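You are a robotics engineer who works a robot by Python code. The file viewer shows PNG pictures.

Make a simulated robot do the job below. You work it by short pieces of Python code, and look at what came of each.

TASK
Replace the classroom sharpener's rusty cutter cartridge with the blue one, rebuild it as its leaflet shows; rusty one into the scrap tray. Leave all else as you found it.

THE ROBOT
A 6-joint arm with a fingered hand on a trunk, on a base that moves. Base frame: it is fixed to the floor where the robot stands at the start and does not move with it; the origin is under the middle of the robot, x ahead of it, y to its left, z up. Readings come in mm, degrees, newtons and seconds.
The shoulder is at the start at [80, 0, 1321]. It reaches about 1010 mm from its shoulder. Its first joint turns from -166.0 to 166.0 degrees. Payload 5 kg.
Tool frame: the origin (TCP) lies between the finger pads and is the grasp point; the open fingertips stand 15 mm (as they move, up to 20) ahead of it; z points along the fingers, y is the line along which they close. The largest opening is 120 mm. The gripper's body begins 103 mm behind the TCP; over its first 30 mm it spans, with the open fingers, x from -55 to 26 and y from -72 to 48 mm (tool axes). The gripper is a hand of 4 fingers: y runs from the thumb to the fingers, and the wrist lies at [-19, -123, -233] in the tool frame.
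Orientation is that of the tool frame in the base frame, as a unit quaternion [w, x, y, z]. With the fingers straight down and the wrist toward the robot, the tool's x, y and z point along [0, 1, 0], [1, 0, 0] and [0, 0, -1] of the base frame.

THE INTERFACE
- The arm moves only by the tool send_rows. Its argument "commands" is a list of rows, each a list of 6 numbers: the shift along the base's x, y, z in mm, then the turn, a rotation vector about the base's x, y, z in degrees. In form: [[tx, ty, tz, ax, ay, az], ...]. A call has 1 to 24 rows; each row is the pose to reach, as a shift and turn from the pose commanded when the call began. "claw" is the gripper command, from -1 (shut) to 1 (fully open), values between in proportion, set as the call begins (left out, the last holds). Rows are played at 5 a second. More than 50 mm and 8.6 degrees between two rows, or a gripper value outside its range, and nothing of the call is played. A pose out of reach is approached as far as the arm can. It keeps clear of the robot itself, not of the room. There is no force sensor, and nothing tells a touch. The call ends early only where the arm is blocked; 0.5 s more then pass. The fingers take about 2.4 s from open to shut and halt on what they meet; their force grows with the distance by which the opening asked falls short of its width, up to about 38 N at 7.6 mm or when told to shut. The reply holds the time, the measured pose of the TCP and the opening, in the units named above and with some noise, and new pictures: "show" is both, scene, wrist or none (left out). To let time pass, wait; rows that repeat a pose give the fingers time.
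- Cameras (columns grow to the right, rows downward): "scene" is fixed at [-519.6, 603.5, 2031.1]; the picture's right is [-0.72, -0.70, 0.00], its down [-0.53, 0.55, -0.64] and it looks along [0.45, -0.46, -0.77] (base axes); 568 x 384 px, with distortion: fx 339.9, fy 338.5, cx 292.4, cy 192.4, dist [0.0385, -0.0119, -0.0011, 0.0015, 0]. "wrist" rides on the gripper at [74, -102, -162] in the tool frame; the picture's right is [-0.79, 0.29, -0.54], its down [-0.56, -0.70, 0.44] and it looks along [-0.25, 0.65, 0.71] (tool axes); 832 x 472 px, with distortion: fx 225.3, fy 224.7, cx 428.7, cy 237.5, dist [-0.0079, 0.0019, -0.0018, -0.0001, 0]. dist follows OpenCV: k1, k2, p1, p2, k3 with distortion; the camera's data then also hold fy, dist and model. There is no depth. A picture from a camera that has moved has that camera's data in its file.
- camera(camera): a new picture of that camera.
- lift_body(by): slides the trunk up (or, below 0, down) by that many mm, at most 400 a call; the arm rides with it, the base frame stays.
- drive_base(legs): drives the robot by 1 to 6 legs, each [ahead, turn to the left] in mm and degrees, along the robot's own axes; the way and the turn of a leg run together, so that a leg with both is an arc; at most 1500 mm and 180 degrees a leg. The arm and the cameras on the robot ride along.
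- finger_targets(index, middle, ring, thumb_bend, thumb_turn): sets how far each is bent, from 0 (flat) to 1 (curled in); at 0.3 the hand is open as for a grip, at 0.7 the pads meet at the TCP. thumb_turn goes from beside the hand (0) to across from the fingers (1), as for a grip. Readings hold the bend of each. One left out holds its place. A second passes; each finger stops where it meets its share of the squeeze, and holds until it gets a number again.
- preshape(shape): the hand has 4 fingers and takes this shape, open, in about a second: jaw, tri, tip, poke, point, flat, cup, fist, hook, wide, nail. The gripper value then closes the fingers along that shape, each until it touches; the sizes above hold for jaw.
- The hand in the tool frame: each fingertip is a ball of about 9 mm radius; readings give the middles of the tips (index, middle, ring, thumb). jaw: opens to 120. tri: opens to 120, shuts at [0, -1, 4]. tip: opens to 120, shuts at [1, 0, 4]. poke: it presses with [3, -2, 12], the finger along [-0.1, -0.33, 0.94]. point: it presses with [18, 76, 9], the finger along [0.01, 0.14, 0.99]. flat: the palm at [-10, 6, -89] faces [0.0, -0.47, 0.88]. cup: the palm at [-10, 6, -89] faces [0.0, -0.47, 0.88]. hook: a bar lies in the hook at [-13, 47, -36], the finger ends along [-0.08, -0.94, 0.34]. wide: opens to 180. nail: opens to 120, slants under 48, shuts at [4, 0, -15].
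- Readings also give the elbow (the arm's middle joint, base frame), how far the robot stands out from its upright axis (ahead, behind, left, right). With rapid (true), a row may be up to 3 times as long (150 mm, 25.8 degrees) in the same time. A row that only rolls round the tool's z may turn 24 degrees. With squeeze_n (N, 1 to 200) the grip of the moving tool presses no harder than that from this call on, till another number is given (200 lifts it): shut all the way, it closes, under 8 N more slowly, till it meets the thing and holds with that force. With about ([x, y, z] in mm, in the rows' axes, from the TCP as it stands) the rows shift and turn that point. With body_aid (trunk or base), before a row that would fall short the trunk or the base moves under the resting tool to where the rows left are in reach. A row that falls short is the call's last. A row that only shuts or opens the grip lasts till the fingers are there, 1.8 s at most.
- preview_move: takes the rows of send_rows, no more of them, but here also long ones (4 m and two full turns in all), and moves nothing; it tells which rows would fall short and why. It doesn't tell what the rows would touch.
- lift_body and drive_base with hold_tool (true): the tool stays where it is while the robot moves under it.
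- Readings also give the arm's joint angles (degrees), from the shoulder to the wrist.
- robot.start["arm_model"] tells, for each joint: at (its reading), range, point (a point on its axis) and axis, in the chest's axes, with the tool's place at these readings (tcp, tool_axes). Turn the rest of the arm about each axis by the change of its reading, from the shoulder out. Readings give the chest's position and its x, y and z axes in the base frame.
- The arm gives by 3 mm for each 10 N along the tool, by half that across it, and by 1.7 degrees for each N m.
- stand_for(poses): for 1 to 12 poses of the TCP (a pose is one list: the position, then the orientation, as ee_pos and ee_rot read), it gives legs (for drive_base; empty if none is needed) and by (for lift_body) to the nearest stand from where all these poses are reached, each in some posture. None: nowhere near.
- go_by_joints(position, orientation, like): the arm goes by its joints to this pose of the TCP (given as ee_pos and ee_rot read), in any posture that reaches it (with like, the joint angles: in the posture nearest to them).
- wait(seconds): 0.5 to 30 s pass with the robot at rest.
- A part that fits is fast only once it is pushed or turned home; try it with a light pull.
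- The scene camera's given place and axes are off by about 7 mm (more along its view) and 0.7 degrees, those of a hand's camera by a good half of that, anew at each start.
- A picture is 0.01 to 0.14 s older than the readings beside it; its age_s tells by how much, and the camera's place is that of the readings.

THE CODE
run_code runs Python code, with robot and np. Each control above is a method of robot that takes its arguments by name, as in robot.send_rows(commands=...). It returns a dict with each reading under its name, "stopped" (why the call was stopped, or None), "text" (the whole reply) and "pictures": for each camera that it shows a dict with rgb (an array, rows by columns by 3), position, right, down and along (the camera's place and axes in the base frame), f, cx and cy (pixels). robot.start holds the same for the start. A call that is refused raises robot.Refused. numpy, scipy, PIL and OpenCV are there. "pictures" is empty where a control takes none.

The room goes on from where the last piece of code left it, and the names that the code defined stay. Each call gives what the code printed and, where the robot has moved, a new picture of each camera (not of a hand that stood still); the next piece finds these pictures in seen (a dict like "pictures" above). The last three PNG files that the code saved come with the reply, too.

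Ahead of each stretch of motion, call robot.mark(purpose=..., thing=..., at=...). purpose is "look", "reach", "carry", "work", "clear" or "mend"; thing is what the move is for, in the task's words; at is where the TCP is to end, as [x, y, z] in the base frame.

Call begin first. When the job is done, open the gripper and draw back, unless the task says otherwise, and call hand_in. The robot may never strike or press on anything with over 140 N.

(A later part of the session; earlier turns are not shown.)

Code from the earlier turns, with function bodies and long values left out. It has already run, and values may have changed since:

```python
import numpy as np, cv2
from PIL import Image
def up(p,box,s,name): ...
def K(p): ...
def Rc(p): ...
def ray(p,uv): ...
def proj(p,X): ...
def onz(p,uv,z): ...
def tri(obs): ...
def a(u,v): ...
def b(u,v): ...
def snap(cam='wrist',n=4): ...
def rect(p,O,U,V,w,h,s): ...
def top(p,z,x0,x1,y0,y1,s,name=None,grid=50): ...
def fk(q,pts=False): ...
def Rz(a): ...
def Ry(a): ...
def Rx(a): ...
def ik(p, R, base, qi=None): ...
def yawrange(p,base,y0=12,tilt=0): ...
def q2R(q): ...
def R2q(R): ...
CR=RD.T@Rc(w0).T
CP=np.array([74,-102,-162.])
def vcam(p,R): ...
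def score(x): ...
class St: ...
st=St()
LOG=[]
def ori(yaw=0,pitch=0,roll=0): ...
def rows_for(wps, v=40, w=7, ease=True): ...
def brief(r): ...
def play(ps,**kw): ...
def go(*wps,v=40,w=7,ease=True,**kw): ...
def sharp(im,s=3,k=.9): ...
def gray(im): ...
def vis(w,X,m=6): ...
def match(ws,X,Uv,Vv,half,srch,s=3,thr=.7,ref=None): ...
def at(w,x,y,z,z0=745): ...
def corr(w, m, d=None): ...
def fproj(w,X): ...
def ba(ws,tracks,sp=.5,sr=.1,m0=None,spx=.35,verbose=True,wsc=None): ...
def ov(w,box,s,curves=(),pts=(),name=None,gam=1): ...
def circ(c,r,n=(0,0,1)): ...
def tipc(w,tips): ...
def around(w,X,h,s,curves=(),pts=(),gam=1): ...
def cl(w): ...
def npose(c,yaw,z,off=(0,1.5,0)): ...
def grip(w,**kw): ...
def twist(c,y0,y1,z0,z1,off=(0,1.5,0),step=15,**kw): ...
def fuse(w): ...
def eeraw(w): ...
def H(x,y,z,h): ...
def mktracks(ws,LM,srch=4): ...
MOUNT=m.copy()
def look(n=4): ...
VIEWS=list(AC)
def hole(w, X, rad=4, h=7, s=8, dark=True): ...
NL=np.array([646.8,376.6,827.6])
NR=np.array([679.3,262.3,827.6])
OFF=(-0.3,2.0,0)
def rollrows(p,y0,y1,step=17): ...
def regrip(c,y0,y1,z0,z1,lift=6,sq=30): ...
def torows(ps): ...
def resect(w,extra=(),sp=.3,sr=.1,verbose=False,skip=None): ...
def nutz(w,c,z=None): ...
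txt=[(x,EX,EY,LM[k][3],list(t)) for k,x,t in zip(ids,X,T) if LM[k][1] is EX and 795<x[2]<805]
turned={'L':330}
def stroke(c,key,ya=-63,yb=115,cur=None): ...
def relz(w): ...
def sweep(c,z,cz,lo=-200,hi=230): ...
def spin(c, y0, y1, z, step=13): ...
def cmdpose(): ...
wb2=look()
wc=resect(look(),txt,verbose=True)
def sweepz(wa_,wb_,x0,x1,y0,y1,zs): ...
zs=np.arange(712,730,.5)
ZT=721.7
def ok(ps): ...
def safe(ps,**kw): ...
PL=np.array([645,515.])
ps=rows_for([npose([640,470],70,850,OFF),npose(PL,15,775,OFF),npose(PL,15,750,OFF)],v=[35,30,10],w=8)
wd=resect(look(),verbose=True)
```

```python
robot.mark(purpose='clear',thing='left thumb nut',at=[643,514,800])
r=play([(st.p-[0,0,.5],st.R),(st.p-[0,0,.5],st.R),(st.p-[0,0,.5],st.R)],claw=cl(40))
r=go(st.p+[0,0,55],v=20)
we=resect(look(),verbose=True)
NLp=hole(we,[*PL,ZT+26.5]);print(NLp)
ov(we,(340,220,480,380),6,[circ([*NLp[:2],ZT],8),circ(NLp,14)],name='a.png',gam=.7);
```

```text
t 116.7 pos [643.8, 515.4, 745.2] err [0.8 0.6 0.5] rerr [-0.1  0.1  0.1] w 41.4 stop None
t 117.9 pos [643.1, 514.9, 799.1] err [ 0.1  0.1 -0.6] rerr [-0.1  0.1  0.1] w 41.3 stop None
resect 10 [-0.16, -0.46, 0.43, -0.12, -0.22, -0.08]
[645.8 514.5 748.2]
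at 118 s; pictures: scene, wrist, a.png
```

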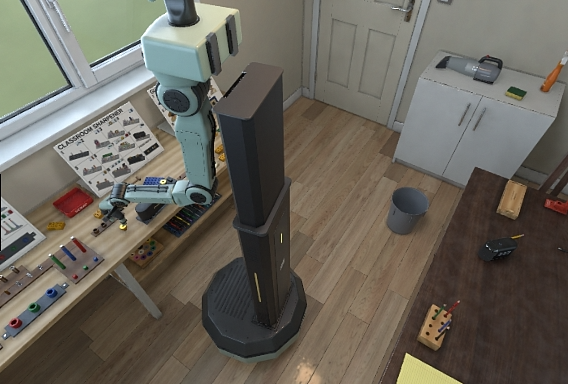

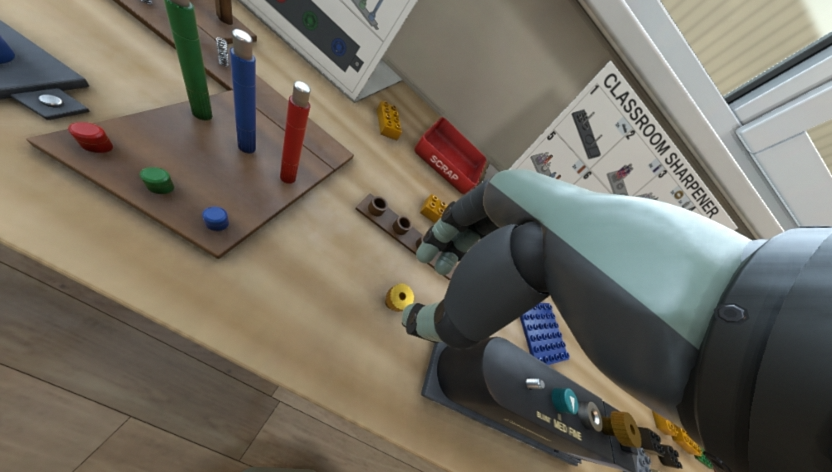

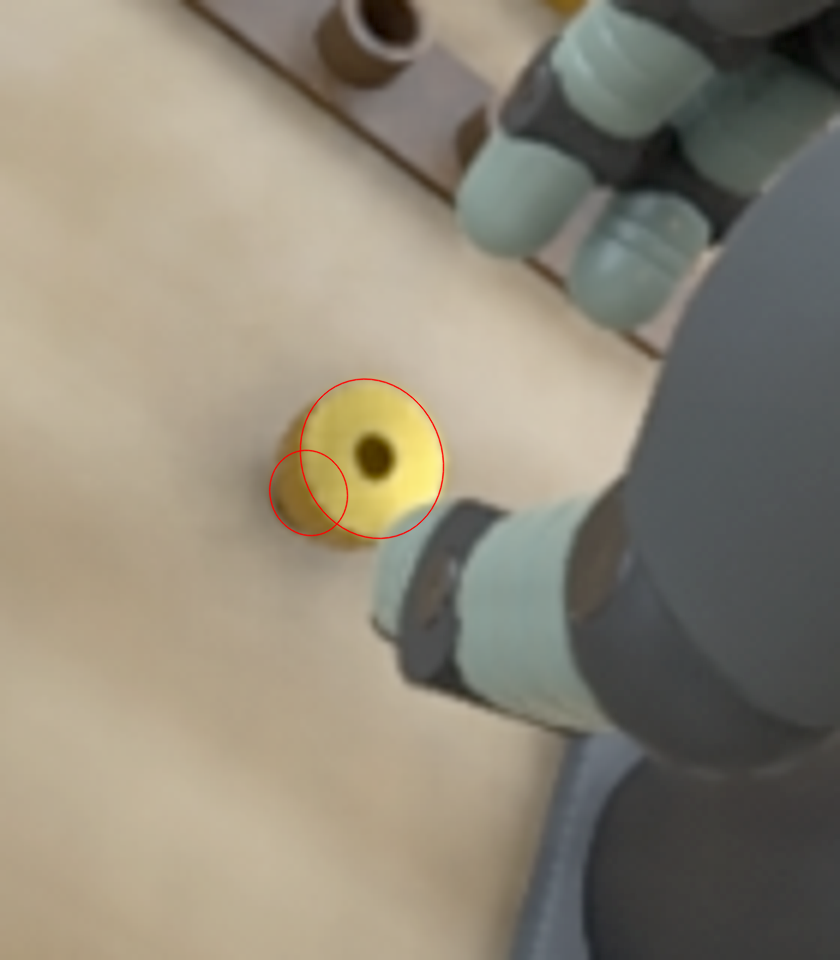

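```python
w118=[w for w in VIEWS]
wm=look.__globals__['wc']
A=[]
for z in(800,810):
    A.append(np.hstack([top(w,z,640,730,190,320,3.9,grid=10) for w in(VIEWS[0],VIEWS[1],wc)]))
Image.fromarray((255*(np.vstack(A)/255.)**.7).astype(np.uint8)).save('a.png')
cz=st.r['chest position'][2]
print(sweep(NR,830,cz))
```

```text
(-155, 170, array([  16.,   29.,    0.,   46.,  -10., -111.,  164.]), array([  23.,   32.,    0.,   40.,    8., -109., -168.]), np.float64(9.0))
at 118 s; pictures: a.png
```

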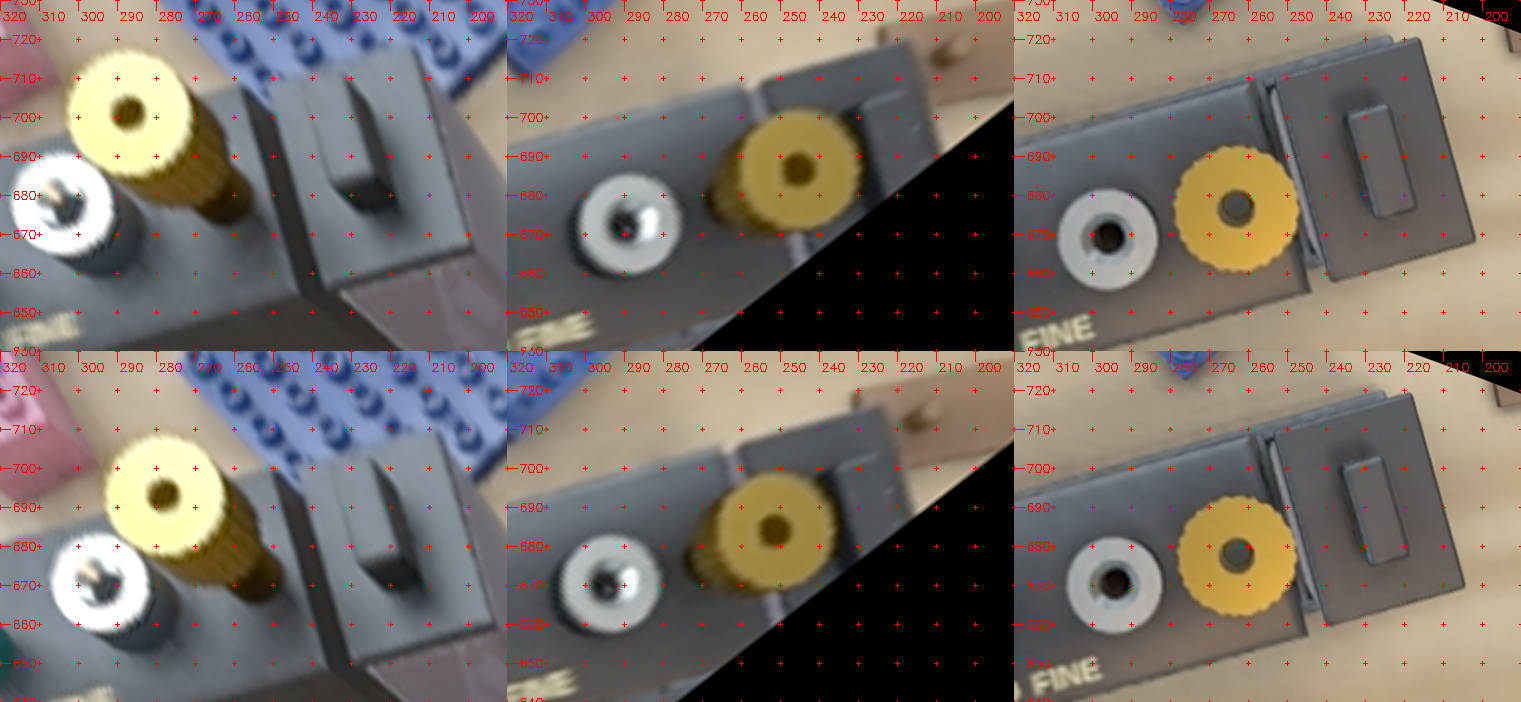

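```python
YA,YB=-135,133
robot.mark(purpose='reach',thing='right thumb nut',at=[679,262,827])
ps=rows_for([([646,490,860],ori(0)),npose(NR,YA+10,858,OFF),npose(NR,YA,842,OFF),npose(NR,YA,827.3,OFF)],v=[35,35,15,8],w=8.2)
print(len(ps))
r=safe(ps,claw=cl(37))
print(r['joint angles'])
wf=resect(look(),txt,verbose=True)
t=r['fingertips'];print(t, wf['R'].T@(NR-wf['ee']))
ov(wf,(370,200,490,360),6,tipc(wf,[t[0],t[1],t[3]])+[circ(NR,14),circ(NR,4)],name='a.png');
print(ok(twist(NR,YA,YB,830,830,off=OFF,step=13)))
```

```text
22
t 122.7 pos [680.7, 262.7, 828.4] err [-0.2 -0.8  1.1] rerr [0.  0.  0.1] w 35.9 stop None
[11.8, 24.6, 0.0, 53.1, -19.4, -109.3, 147.4]
resect 3 [0.37, 0.12, -0.13, 0.05, -0.12, 0.15]
[[10.6, 26.9, 5.1], [-11.4, 27.0, 3.8], [-33.2, -8.0, -64.6], [0.8, -27.5, 4.1]] [-0.9  1.6  0.7]
True
at 123 s; pictures: scene, wrist, a.png
```

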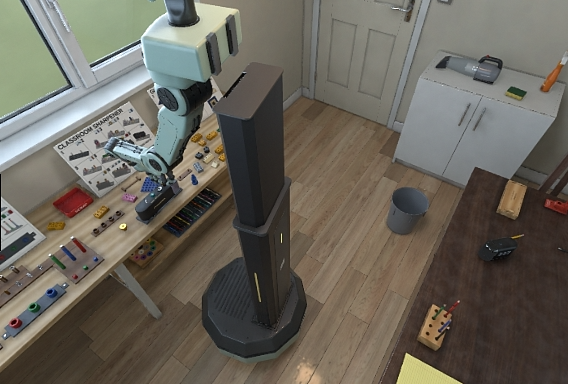

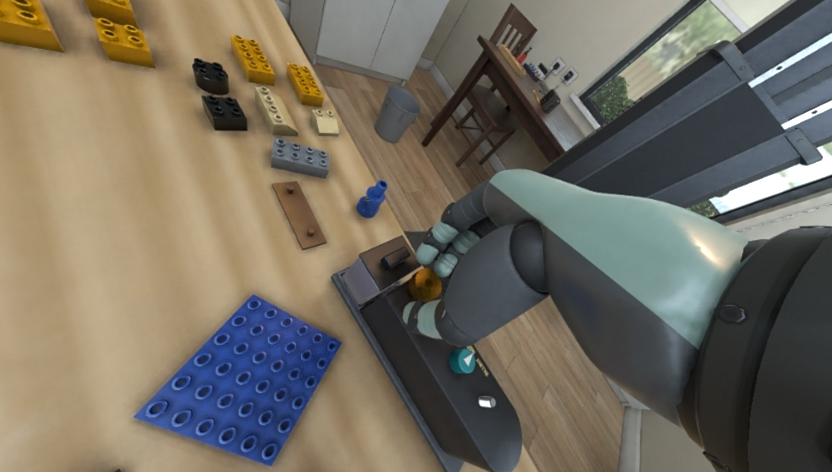

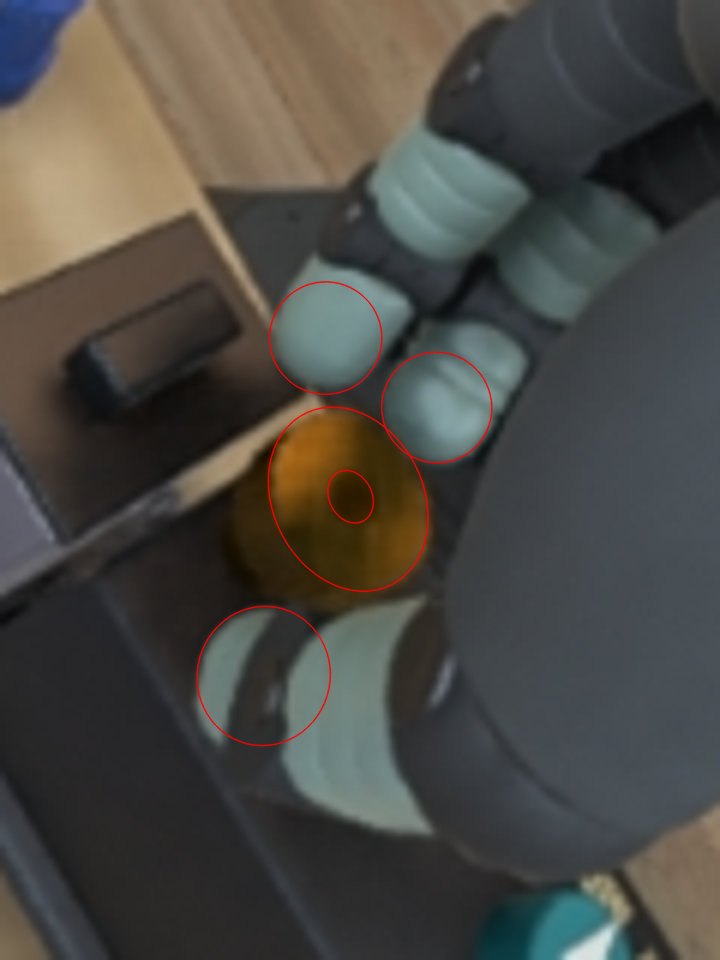

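```python
robot.mark(purpose='work',thing='right thumb nut',at=[679,262,828])
turned['R']=0
def regrip2(c,y0,y1,z0,z1,lift=5,sq=30):
    p0=npose(c,y0,z0,OFF)
    mid=np.array([c[0],c[1],max(z0,z1)+lift])
    ps=[p0]*4+[(mid,ori(y0))]+rollrows(mid,y0,y1,step=19)+[npose(c,y1,z1,OFF)]
    # the fingers open first, then the hand winds back
    play(ps[:1],claw=cl(38));play(ps[3:])
    return grip(0,squeeze_n=sq)
grip(0,squeeze_n=30)
r=spin(NR,YA,YB,828.5);turned['R']+=YB-YA
wg=resect(look(),txt,verbose=True);print(nutz(wg,NR,828))
ov(wg,(330,200,490,400),5,[circ(NR,14),circ(NR,4)],name='a.png');
```

```text
t 124.2 pos [681.0, 263.5, 827.2] err [ 0.1 -0.  -0.1] rerr [0.  0.  0.2] w 17.5 stop None
t 124.7 pos [680.9, 263.3, 827.4] err [-0.  -0.2 -1.1] rerr [0.  0.  0.2] w 16.6 stop None
t 129.8 pos [680.0, 260.7, 829.0] err [-0.4  0.1  0.5] rerr [0.4 0.  0.2] w 16.3 stop None
resect 2 [-0.0, -0.07, -0.1, -0.07, 0.04, -0.01]
(np.float64(829.32), [0.31, 0.04])
at 130 s; pictures: scene, wrist, a.png
```

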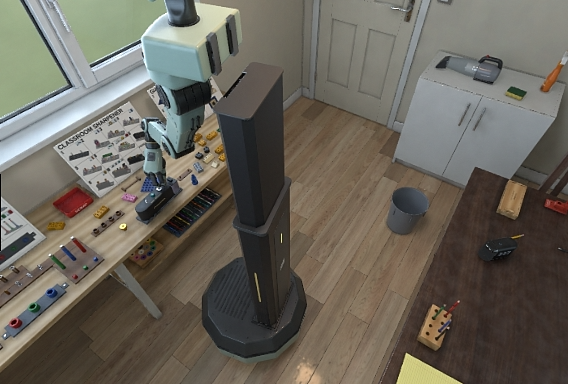

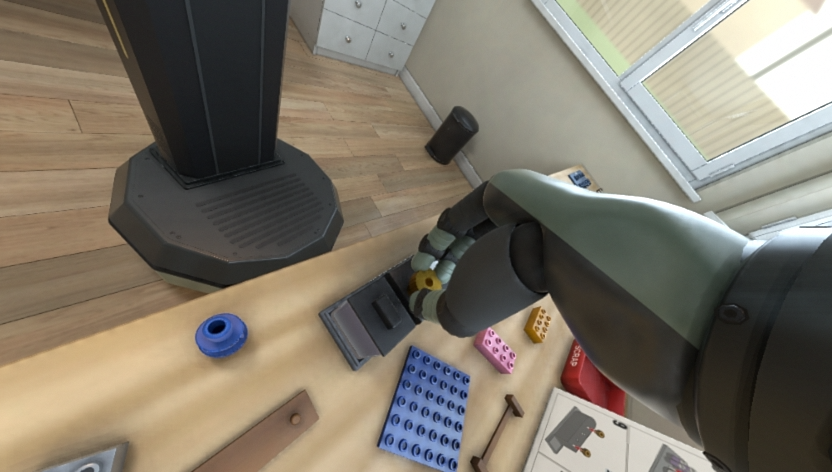

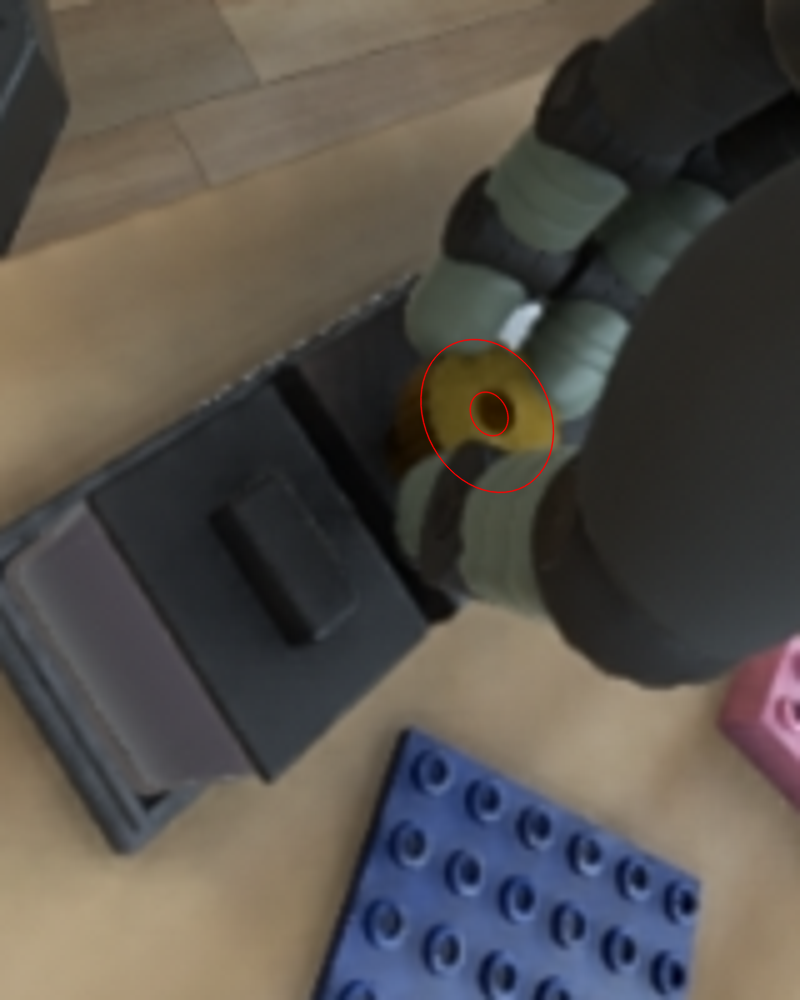

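```python
def spin(c,y0,y1,z,step=13):
    dz=z-st.p[2]
    n=int(np.ceil(abs(y1-y0)/step))+1;n=min(n,24);wts=np.ones(n);wts[0]=wts[-1]=.5;ss=np.cumsum(wts)/wts.sum()
    ab=st.R@np.array(OFF)
    try:
        r=robot.send_rows(commands=[[0,0,float(dz*s),0,0,float((y1-y0)*s)] for s in ss],about=[float(x) for x in ab])
    except robot.Refused as e:
        print('refused:',e)
        r=robot.send_rows(commands=[[0,0,float(dz),0,0,float((y1-y0)*s)] for s in ss],about=[float(x) for x in ab])
    st.p=st.p+ab-Rz(y1-y0)@ab+[0,0,dz];st.R=Rz(y1-y0)@st.R;st.r=r;LOG.append(r);brief(r)
    if r['stopped']:print(r['text'])
    return r
for i in range(3):
    zn=827.2+turned['R']/360*1.3
    regrip2(NR,YB,YA,st.p[2],zn-.3)
    r=spin(NR,YA,YB,zn+1.7);turned['R']+=YB-YA
    wg=resect(look(),txt);print(turned,nutz(wg,NR,zn+1))
    if r['stopped']:break
ov(wg,(330,200,490,400),5,[circ(NR,14),circ(NR,4)],name='a.png');
```

```text
t 131.4 pos [679.3, 261.6, 829.5] err [-1.1  1.   1. ] rerr [ 0.3  0.1 -0.1] w 38.9 stop None
t 136.3 pos [682.0, 264.8, 828.4] err [1.1 1.3 0.5] rerr [-0.1  0.  -0. ] w 38.9 stop None
t 138.0 pos [682.7, 262.8, 827.7] err [ 1.8 -0.7 -0.2] rerr [-0.1  0.1  0.1] w 18.8 stop None
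t 143.0 pos [678.9, 260.0, 829.6] err [-1.5 -0.6 -0.3] rerr [ 0.3 -0.1 -0.2] w 17.5 stop None
{'L': 1486, 'R': 536} (np.float64(831.74), [1.39, 0.16])
t 144.6 pos [681.5, 261.3, 830.6] err [1.1 0.7 0.7] rerr [ 0.3 -0.1 -0.2] w 39.1 stop None
t 149.5 pos [682.7, 263.7, 828.8] err [ 1.8  0.2 -0. ] rerr [-0.3 -0.4 -0.2] w 39.1 stop None
t 151.2 pos [682.6, 263.3, 828.5] err [ 1.7 -0.2 -0.3] rerr [-0.1 -0.1 -0. ] w 19.4 stop None
t 156.2 pos [680.7, 260.3, 831.3] err [ 0.3 -0.3  0.5] rerr [ 0.  -0.1 -0.2] w 17.7 stop None
{'L': 1486, 'R': 804} (np.float64(831.23), [0.52, 0.07])
t 157.7 pos [681.1, 260.4, 831.1] err [ 0.7 -0.2  0.3] rerr [ 0.   0.  -0.2] w 40.0 stop None
t 162.5 pos [681.2, 263.9, 829.7] err [ 0.3  0.4 -0.1] rerr [-0.1 -0.1 -0. ] w 40.0 stop None
t 163.8 pos [681.7, 263.7, 829.5] err [ 0.8  0.2 -0.3] rerr [-0.  -0.1  0.1] w 20.7 stop None
t 169.0 pos [679.6, 259.8, 831.5] err [-0.8 -0.8 -0.3] rerr [ 0.3 -0.   0.2] w 17.5 stop None
{'L': 1486, 'R': 1072} (np.float64(832.35), [-0.22, -0.03])
at 169 s; pictures: scene, wrist, a.png
```

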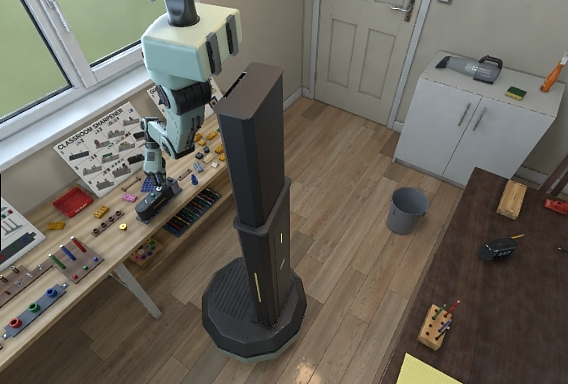

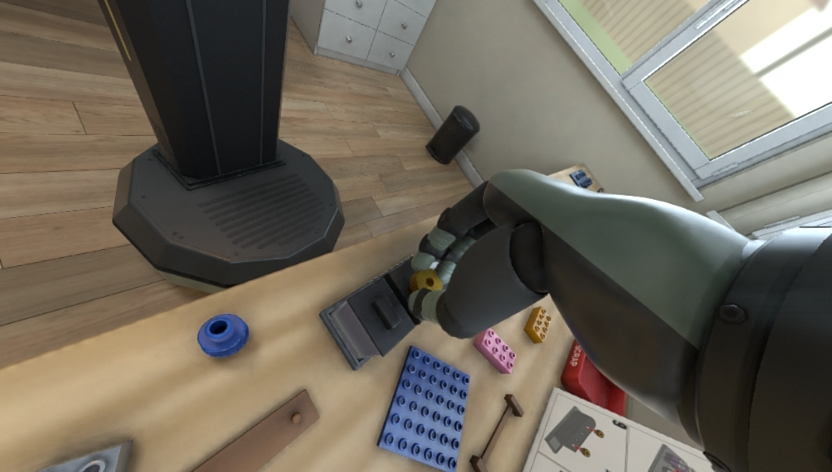

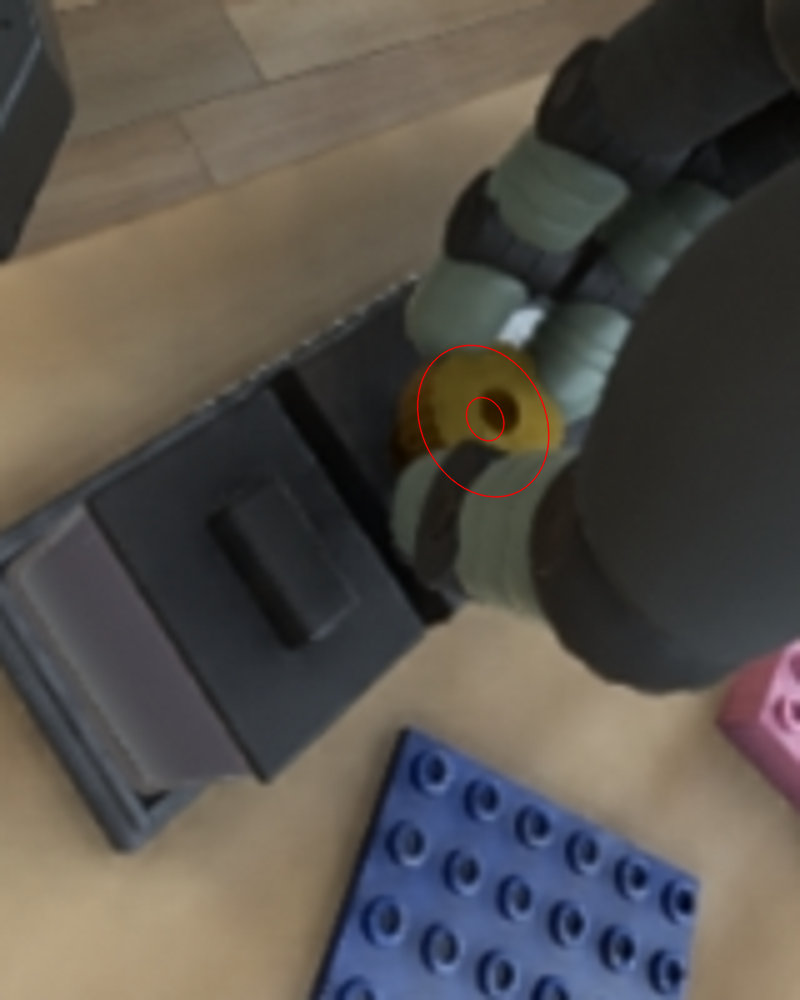

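```python
for i in range(2):
    zn=827.2+turned['R']/360*1.3
    regrip2(NR,YB,YA,st.r['ee_pos'][2],zn-.3)
    r=spin(NR,YA,YB,zn+5);turned['R']+=YB-YA
    wg=resect(look(),txt);print(turned,nutz(wg,NR,zn+3))
    if r['stopped'] or r['ee_pos'][2]-st.p[2]>-1.4:break
ov(wg,(330,200,490,400),5,[circ(NR,14),circ(NR,4)],name='a.png');
```

```text
t 170.5 pos [680.8, 260.9, 832.7] err [0.4 0.3 1.2] rerr [0.  0.  0.1] w 38.2 stop None
t 175.4 pos [680.6, 263.3, 831.4] err [-0.3 -0.2  0.6] rerr [-0.1 -0.1  0.2] w 38.4 stop None
t 176.7 pos [680.5, 263.1, 830.9] err [-0.4 -0.4  0.1] rerr [-0.1  0.1  0.4] w 21.8 stop None
t 181.8 pos [680.1, 261.6, 833.9] err [-0.3  1.  -2.2] rerr [ 0.2 -0.4 -0.2] w 17.5 stop None
{'L': 1486, 'R': 1340} (np.float64(834.23), [-0.23, -0.03])
t 182.5 pos [681.9, 261.2, 835.1] err [1.5 0.6 1.2] rerr [ 0.1 -0.3 -0.3] w 22.2 stop None
t 187.5 pos [681.7, 263.5, 832.0] err [ 0.8 -0.   0.3] rerr [ 0.   0.  -0.1] w 38.5 stop None
t 188.8 pos [682.4, 263.4, 831.1] err [ 1.5 -0.1 -0.6] rerr [ 0.  0. -0.] w 21.2 stop None
t 193.8 pos [682.0, 261.0, 838.6] err [1.6 0.4 1.6] rerr [ 0.3 -0.1  0.1] w 17.9 stop None
{'L': 1486, 'R': 1608} (np.float64(840.8), [1.62, 0.24])
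at 194 s; pictures: scene, wrist, a.png
```

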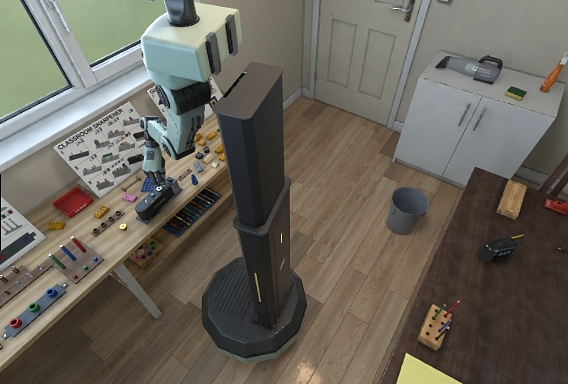

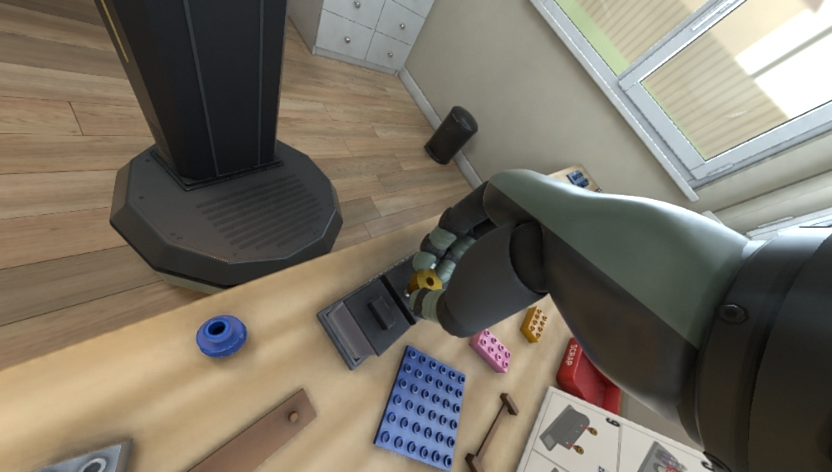

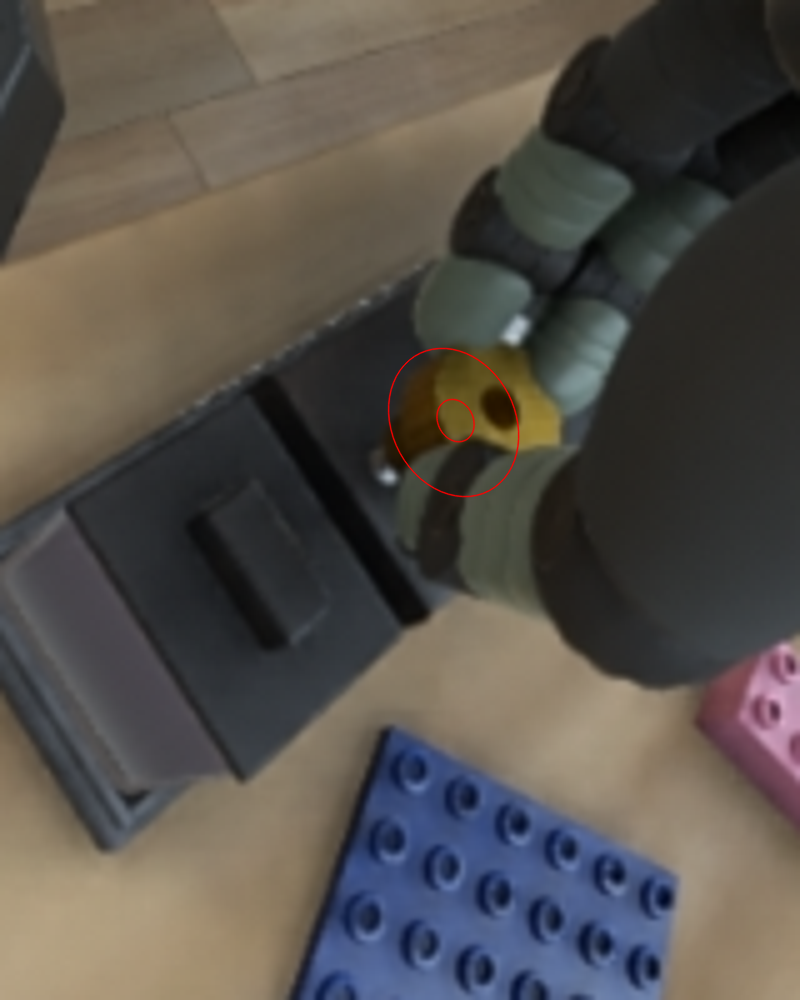

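```python
robot.mark(purpose='carry',thing='right thumb nut',at=[635,570,747])
r=go(st.p+[0,0,22],v=8)
wh=resect(look(),txt,verbose=True)
def tcam(w):
    # the same picture, with the camera in the tool frame
    M=CR;o=dict(w);o['raw']=dict(position=CP,right=M[:,0],down=M[:,1],along=M[:,2]);o=corr(o,MOUNT);o['ee']=np.zeros(3);o['R']=np.eye(3);return o
def nutc(c,ax=(0,0,1)):
    c=np.array(c,float);ax=np.array(ax,float);ax/=np.linalg.norm(ax)
    return [circ(c,14,ax),circ(c,3.6,ax),circ(c+12*ax,14,ax),circ(c+26.5*ax,7,ax)]
A=[ov(tcam(w),(395,250,465,320),10,nutc([-.8,2,-2.5]),gam=.6) for w in(wc,wh)]
Image.fromarray(np.hstack(A)).save('a.png')
A=[top(w,ZT,520,760,430,680,2.9,grid=20) for w in(we,VIEWS[7])]
Image.fromarray(np.hstack(A)).save('b.png')
```

```text
t 195.0 pos [681.6, 260.4, 859.1] err [ 1.2 -0.2  0.1] rerr [0.  0.  0.1] w 18.8 stop None
resect 3 [0.1, 0.07, 0.19, 0.06, -0.12, 0.02]
at 195 s; pictures: scene, wrist, a.png, b.png
```

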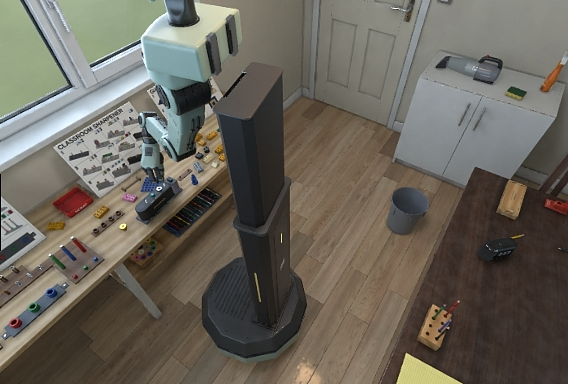

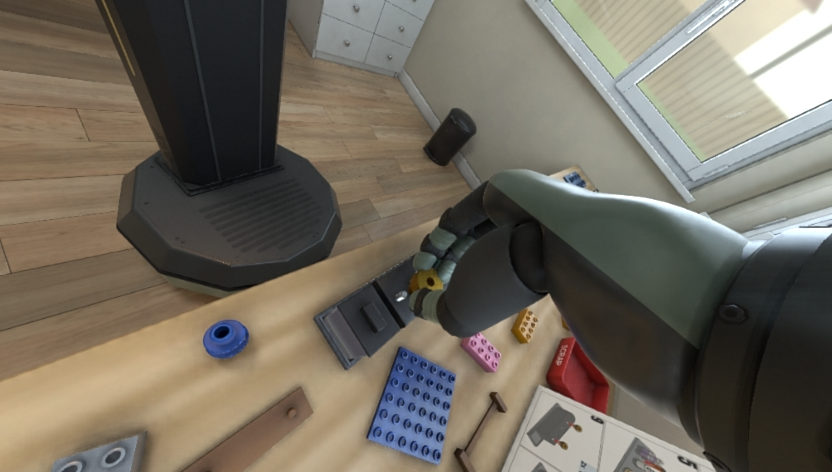

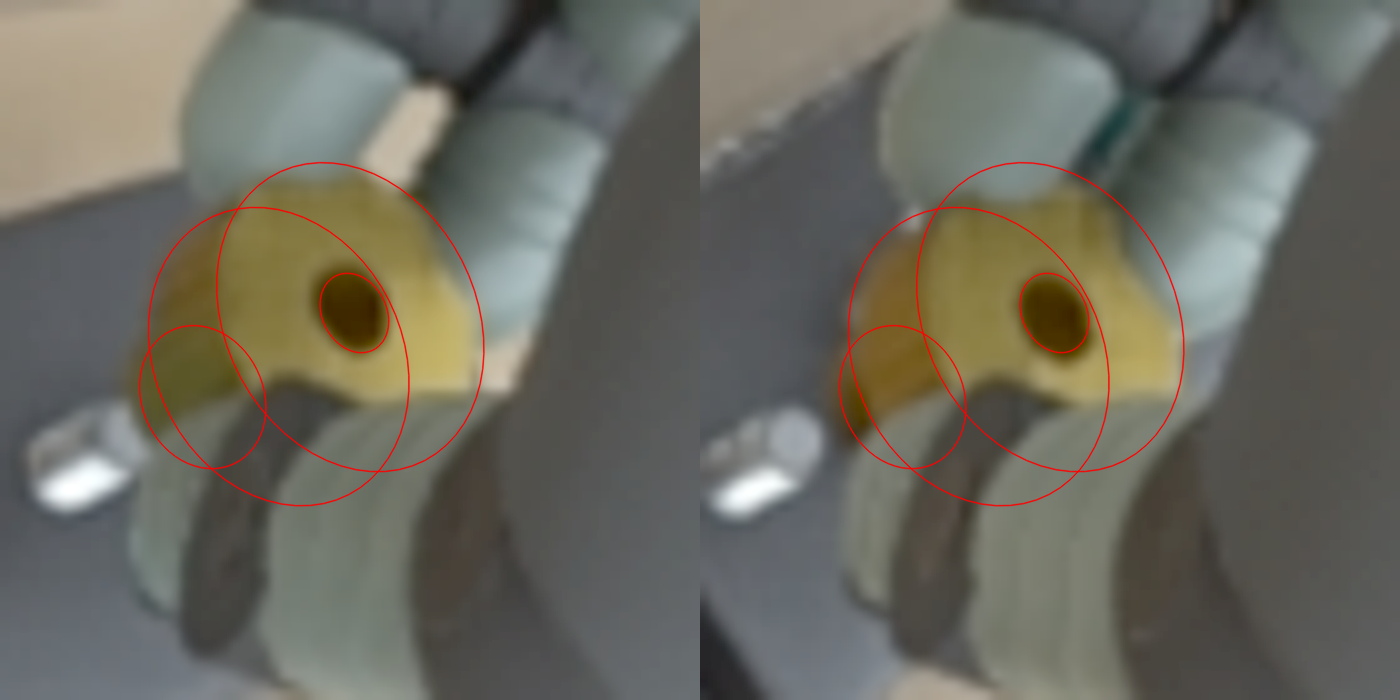

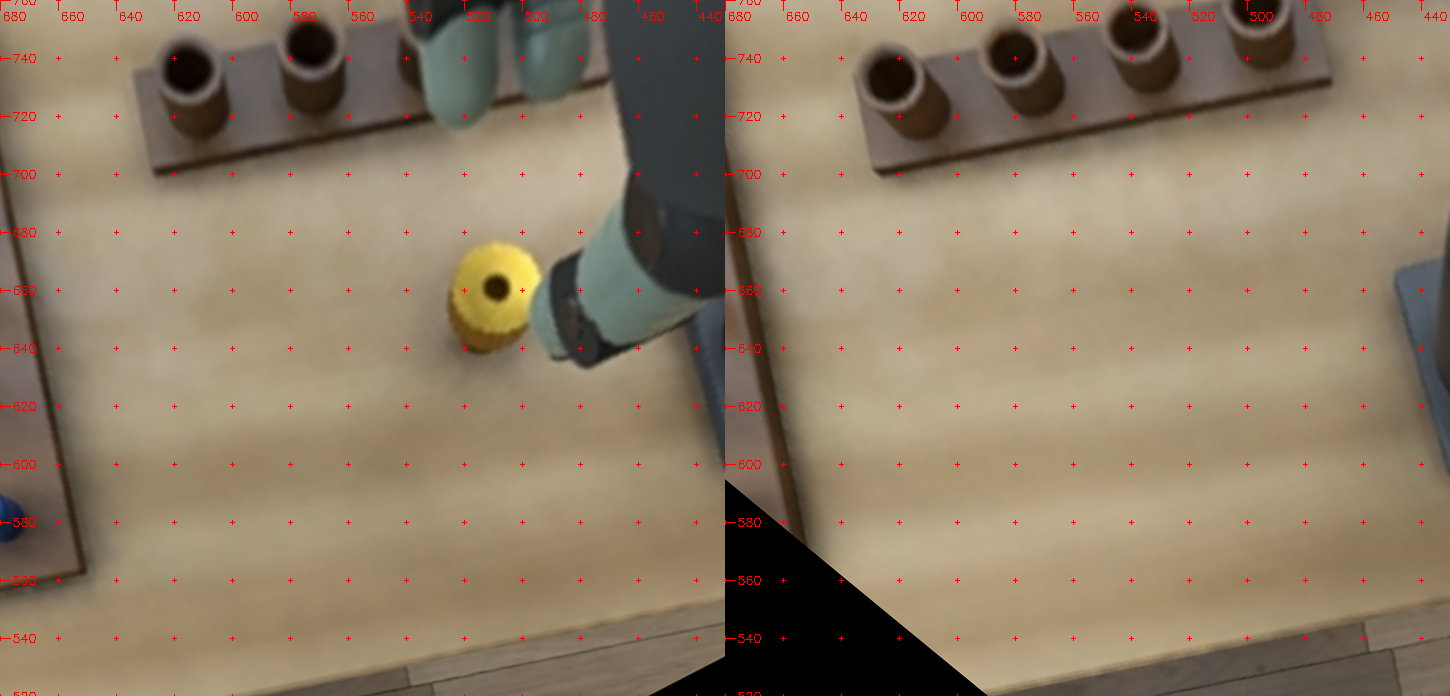

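```python
PR=np.array([640,575.])
ps=rows_for([npose([650,490],50,856,OFF),npose(PR,20,790,OFF),npose(PR,20,751,OFF)],v=[35,28,11],w=8)
r=safe(ps)
r=go(npose(PR,20,744.6,OFF),v=2.5,ease=False)
```

```text
t 199.1 pos [638.6, 574.3, 751.6] err [ 0.6 -0.3  0.6] rerr [0.3 0.1 0. ] w 18.2 stop None
t 199.9 pos [638.1, 576.4, 747.3] err [0.1 1.8 2.7] rerr [ 0.4 -0.   0. ] w 18.9 stop None
at 200 s; pictures: scene, wrist
```

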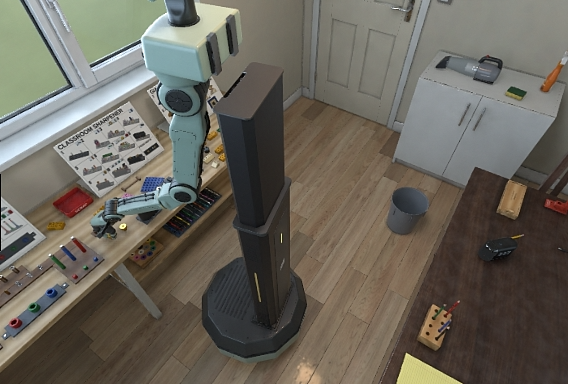

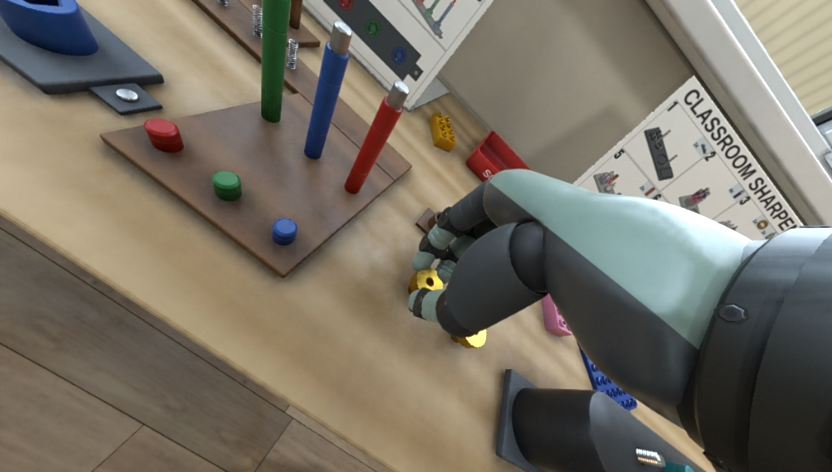

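```python
robot.mark(purpose='clear',thing='right thumb nut',at=[638,575,830])
r=play([(st.p+[0,0,1.6],st.R)]*3,claw=cl(42))
r=go(st.p+[0,0,20],st.p+[0,-10,84],v=[14,28])
wi=resect(look(),verbose=True)
NRp=hole(wi,[*PR,ZT+26.5]);print(NRp)
ov(wi,(330,220,480,380),6,[circ([*NRp[:2],ZT],8),circ(NRp,14)],name='a.png',gam=.7);
r=robot.lift_body(by=-125,hold_tool=True);st.r=r;brief(r);print(r['chest position'],cmdpose(),st.p)
dS=(NL-NR);dS[2]=0;LS=np.linalg.norm(dS);dS/=LS;nS=np.array([dS[1],-dS[0],0]);YS=np.degrees(np.arctan2(nS[1],nS[0]));print(dS,nS,YS,LS)
def SP(s,t,z): return np.array([NR[0],NR[1],0])+s*dS+t*nS+[0,0,z]
def stop(w,z,s0,s1,t0,t1,sc_,grid=10,gam=1):
    im=rect(w,SP(s1,t1,z),-dS,-nS,s1-s0,t1-t0,sc_).copy()
    if gam!=1: im=(255*(im/255.)**gam).astype(np.uint8)
    if grid:
        for s_ in range(int(np.ceil(s0/grid))*grid,int(s1)+1,grid):
            u=int(round((s1-s_)*sc_));cv2.putText(im,str(s_),(u-8,12),0,.38,(255,0,0),1)
            for t_ in range(int(np.ceil(t0/grid))*grid,int(t1)+1,grid):
                cv2.drawMarker(im,(u,int(round((t1-t_)*sc_))),(255,0,0),cv2.MARKER_CROSS,5,1)
        for t_ in range(int(np.ceil(t0/grid))*grid,int(t1)+1,grid): cv2.putText(im,str(t_),(2,int((t1-t_)*sc_)+4),0,.38,(255,0,0),1)
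    return im
Image.fromarray(np.vstack([stop(w,800.7,-70,200,-40,40,4.5,gam=.7) for w in(VIEWS[1],VIEWS[3],wc,wi)])).save('b.png')
```

```text
t 201.0 pos [638.2, 574.3, 744.5] err [ 0.2 -0.3 -1.7] rerr [ 0.3 -0.   0. ] w 37.0 stop None
t 202.5 pos [639.2, 564.7, 829.9] err [ 1.2  0.1 -0.3] rerr [ 0.3 -0.   0. ] w 40.5 stop None
resect 4 [-0.12, -0.38, 0.11, -0.13, -0.07, -0.12]
[641.7 574.8 748.2]
t 204.8 pos [639.6, 565.2, 830.3] err [1.6 0.6 0.1] rerr [0.3 0.1 0. ] w 40.5 stop None
[169.1, 203.5, 1405.7] [639.1 564.6 830.5] [638.  564.6 830.2]
[-0.3  1.   0. ] [1.  0.3 0. ] 15.87254267759811 118.83071993386224
at 205 s; pictures: scene, wrist, a.png, b.png
```

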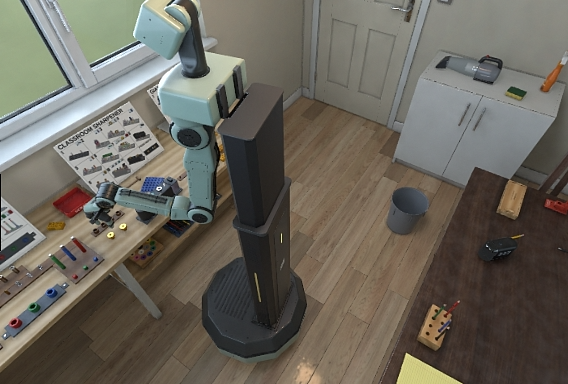

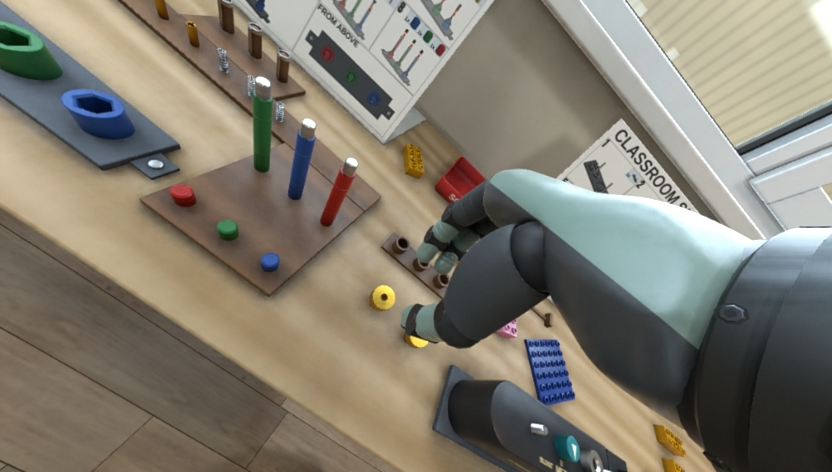

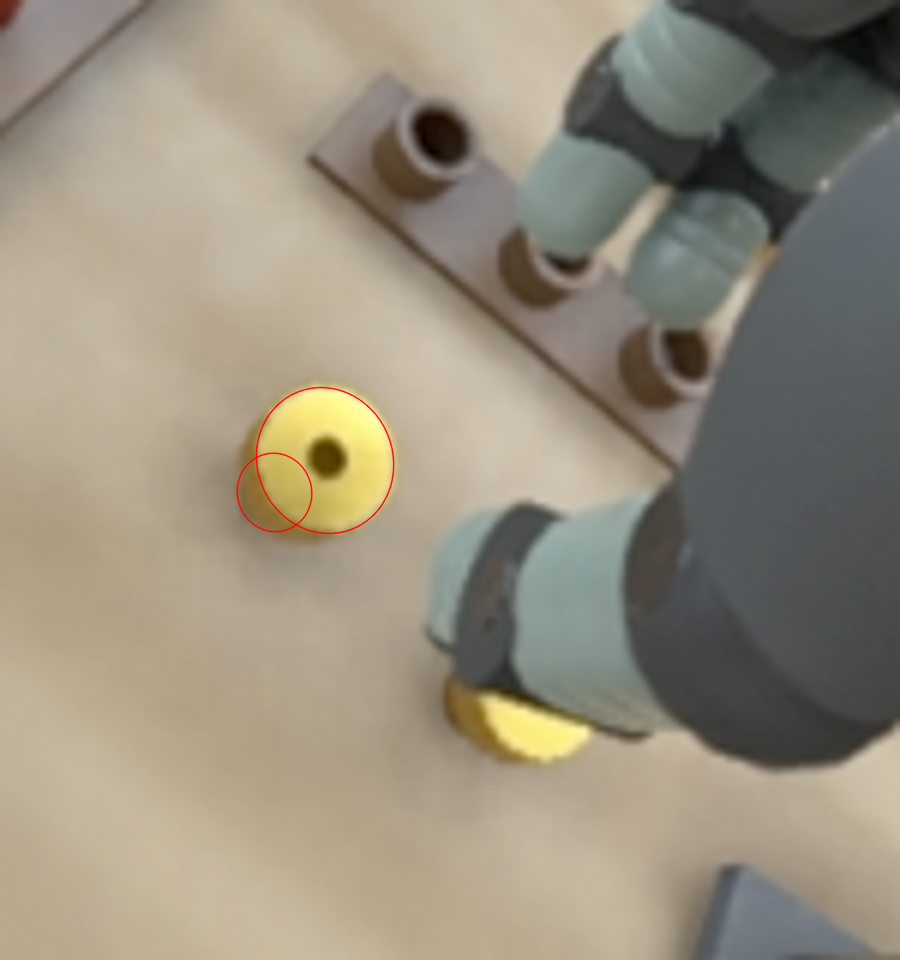

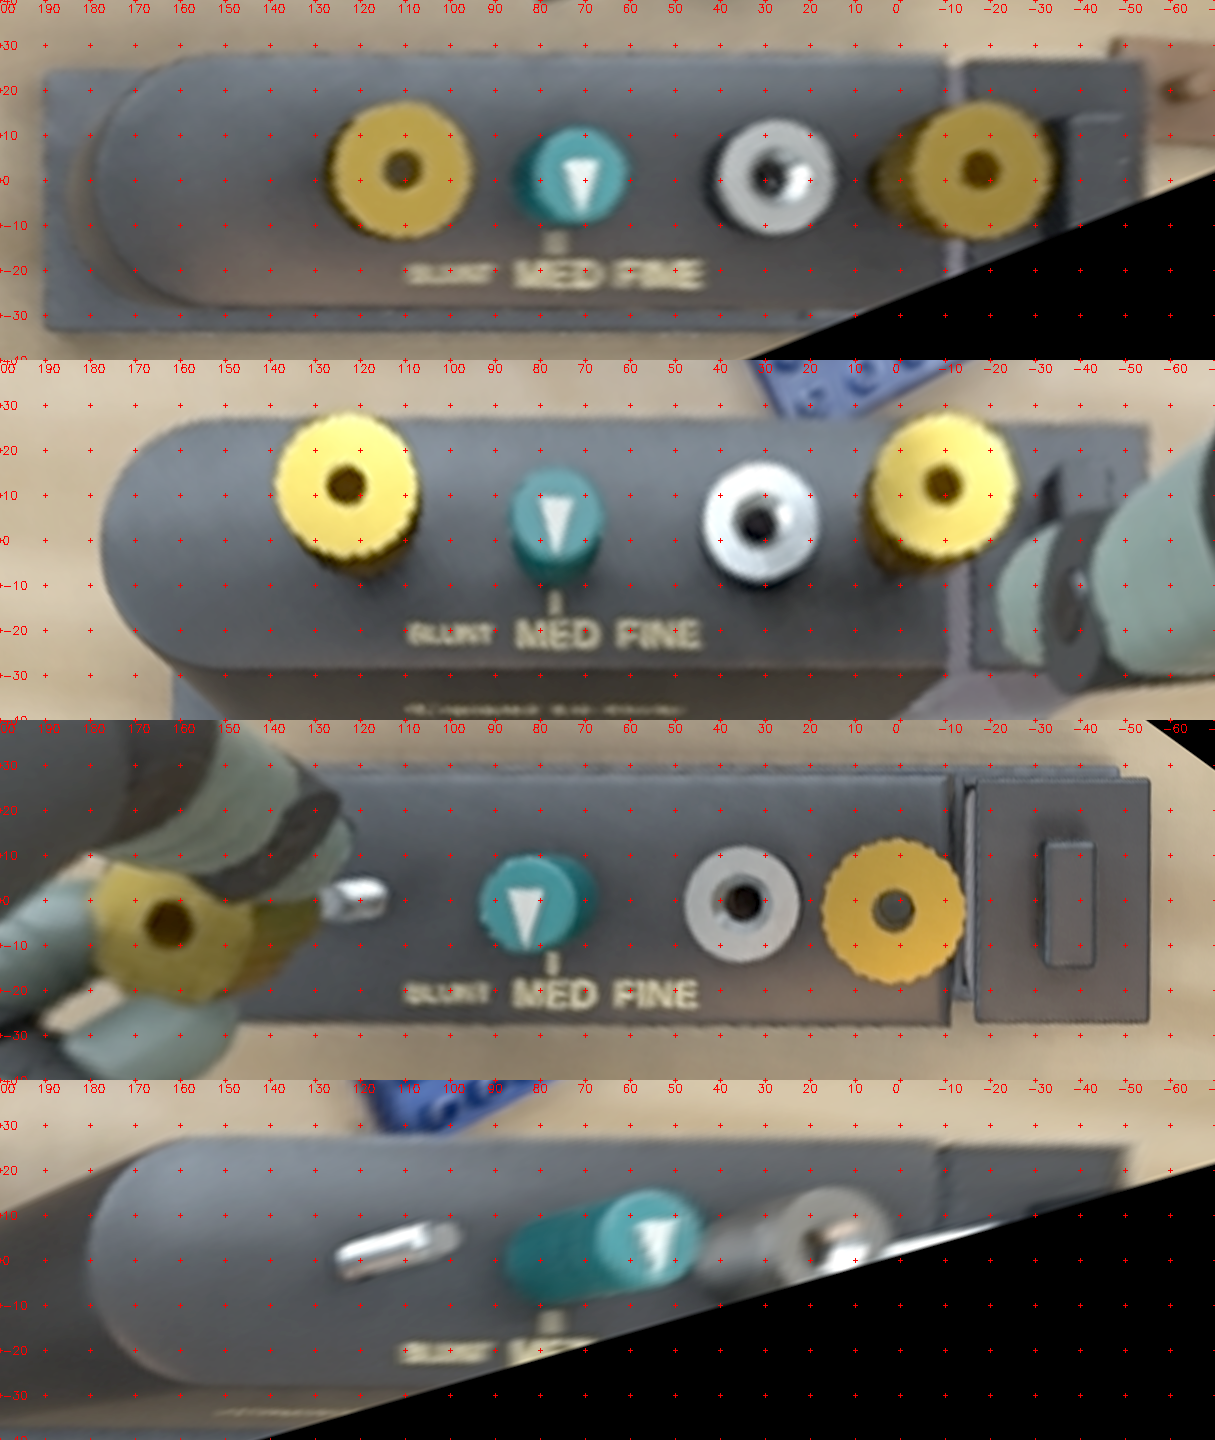

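```python
st.p=cmdpose()
RS=ori(YS)
robot.mark(purpose='reach',thing='sharpener cover',at=SP(82,0,789).round().tolist())
r=go((SP(200,0,855),RS),(SP(86,0,850),RS),(SP(82,0,825),RS),(SP(82,0,789),RS),v=[35,35,20,14],claw=cl(76))
wj=resect(look(),verbose=True);t=r['fingertips'];print(t,wj['ee']-SP(82,0,789))
def coverc(M=np.eye(3),p=np.zeros(3)):
    th=np.linspace(-np.pi/2,np.pi/2,20)
    o=[(-10.5,-27.5)]+[(151+27.5*np.cos(a_),27.5*np.sin(a_)) for a_ in th]+[(-10.5,27.5),(-10.5,-27.5)]
    return [np.array([SP(s_,t_,z) for s_,t_ in o])@M.T+p for z in(800.7,727.7)]+[circ(SP(LS,0,800.7),4)@M.T+p]
ov(wj,(280,180,560,400),5,coverc()+tipc(wj,[t[0],t[1],t[3]]),name='a.png',gam=.7);
```

```text
t 207.6 pos [656.4, 342.0, 789.0] err [-0.5  0.8  0. ] rerr [ 0.2 -0.1 -0. ] w 77.2 stop None
resect 46 [-0.01, -0.32, -0.03, -0.15, -0.13, 0.08]
[[11.4, 47.7, 5.2], [-10.6, 46.8, 4.6], [-32.6, -8.3, -65.8], [0.4, -48.0, 3.9]] [-0.5  0.5 -0. ]
at 208 s; pictures: scene, wrist, a.png
```

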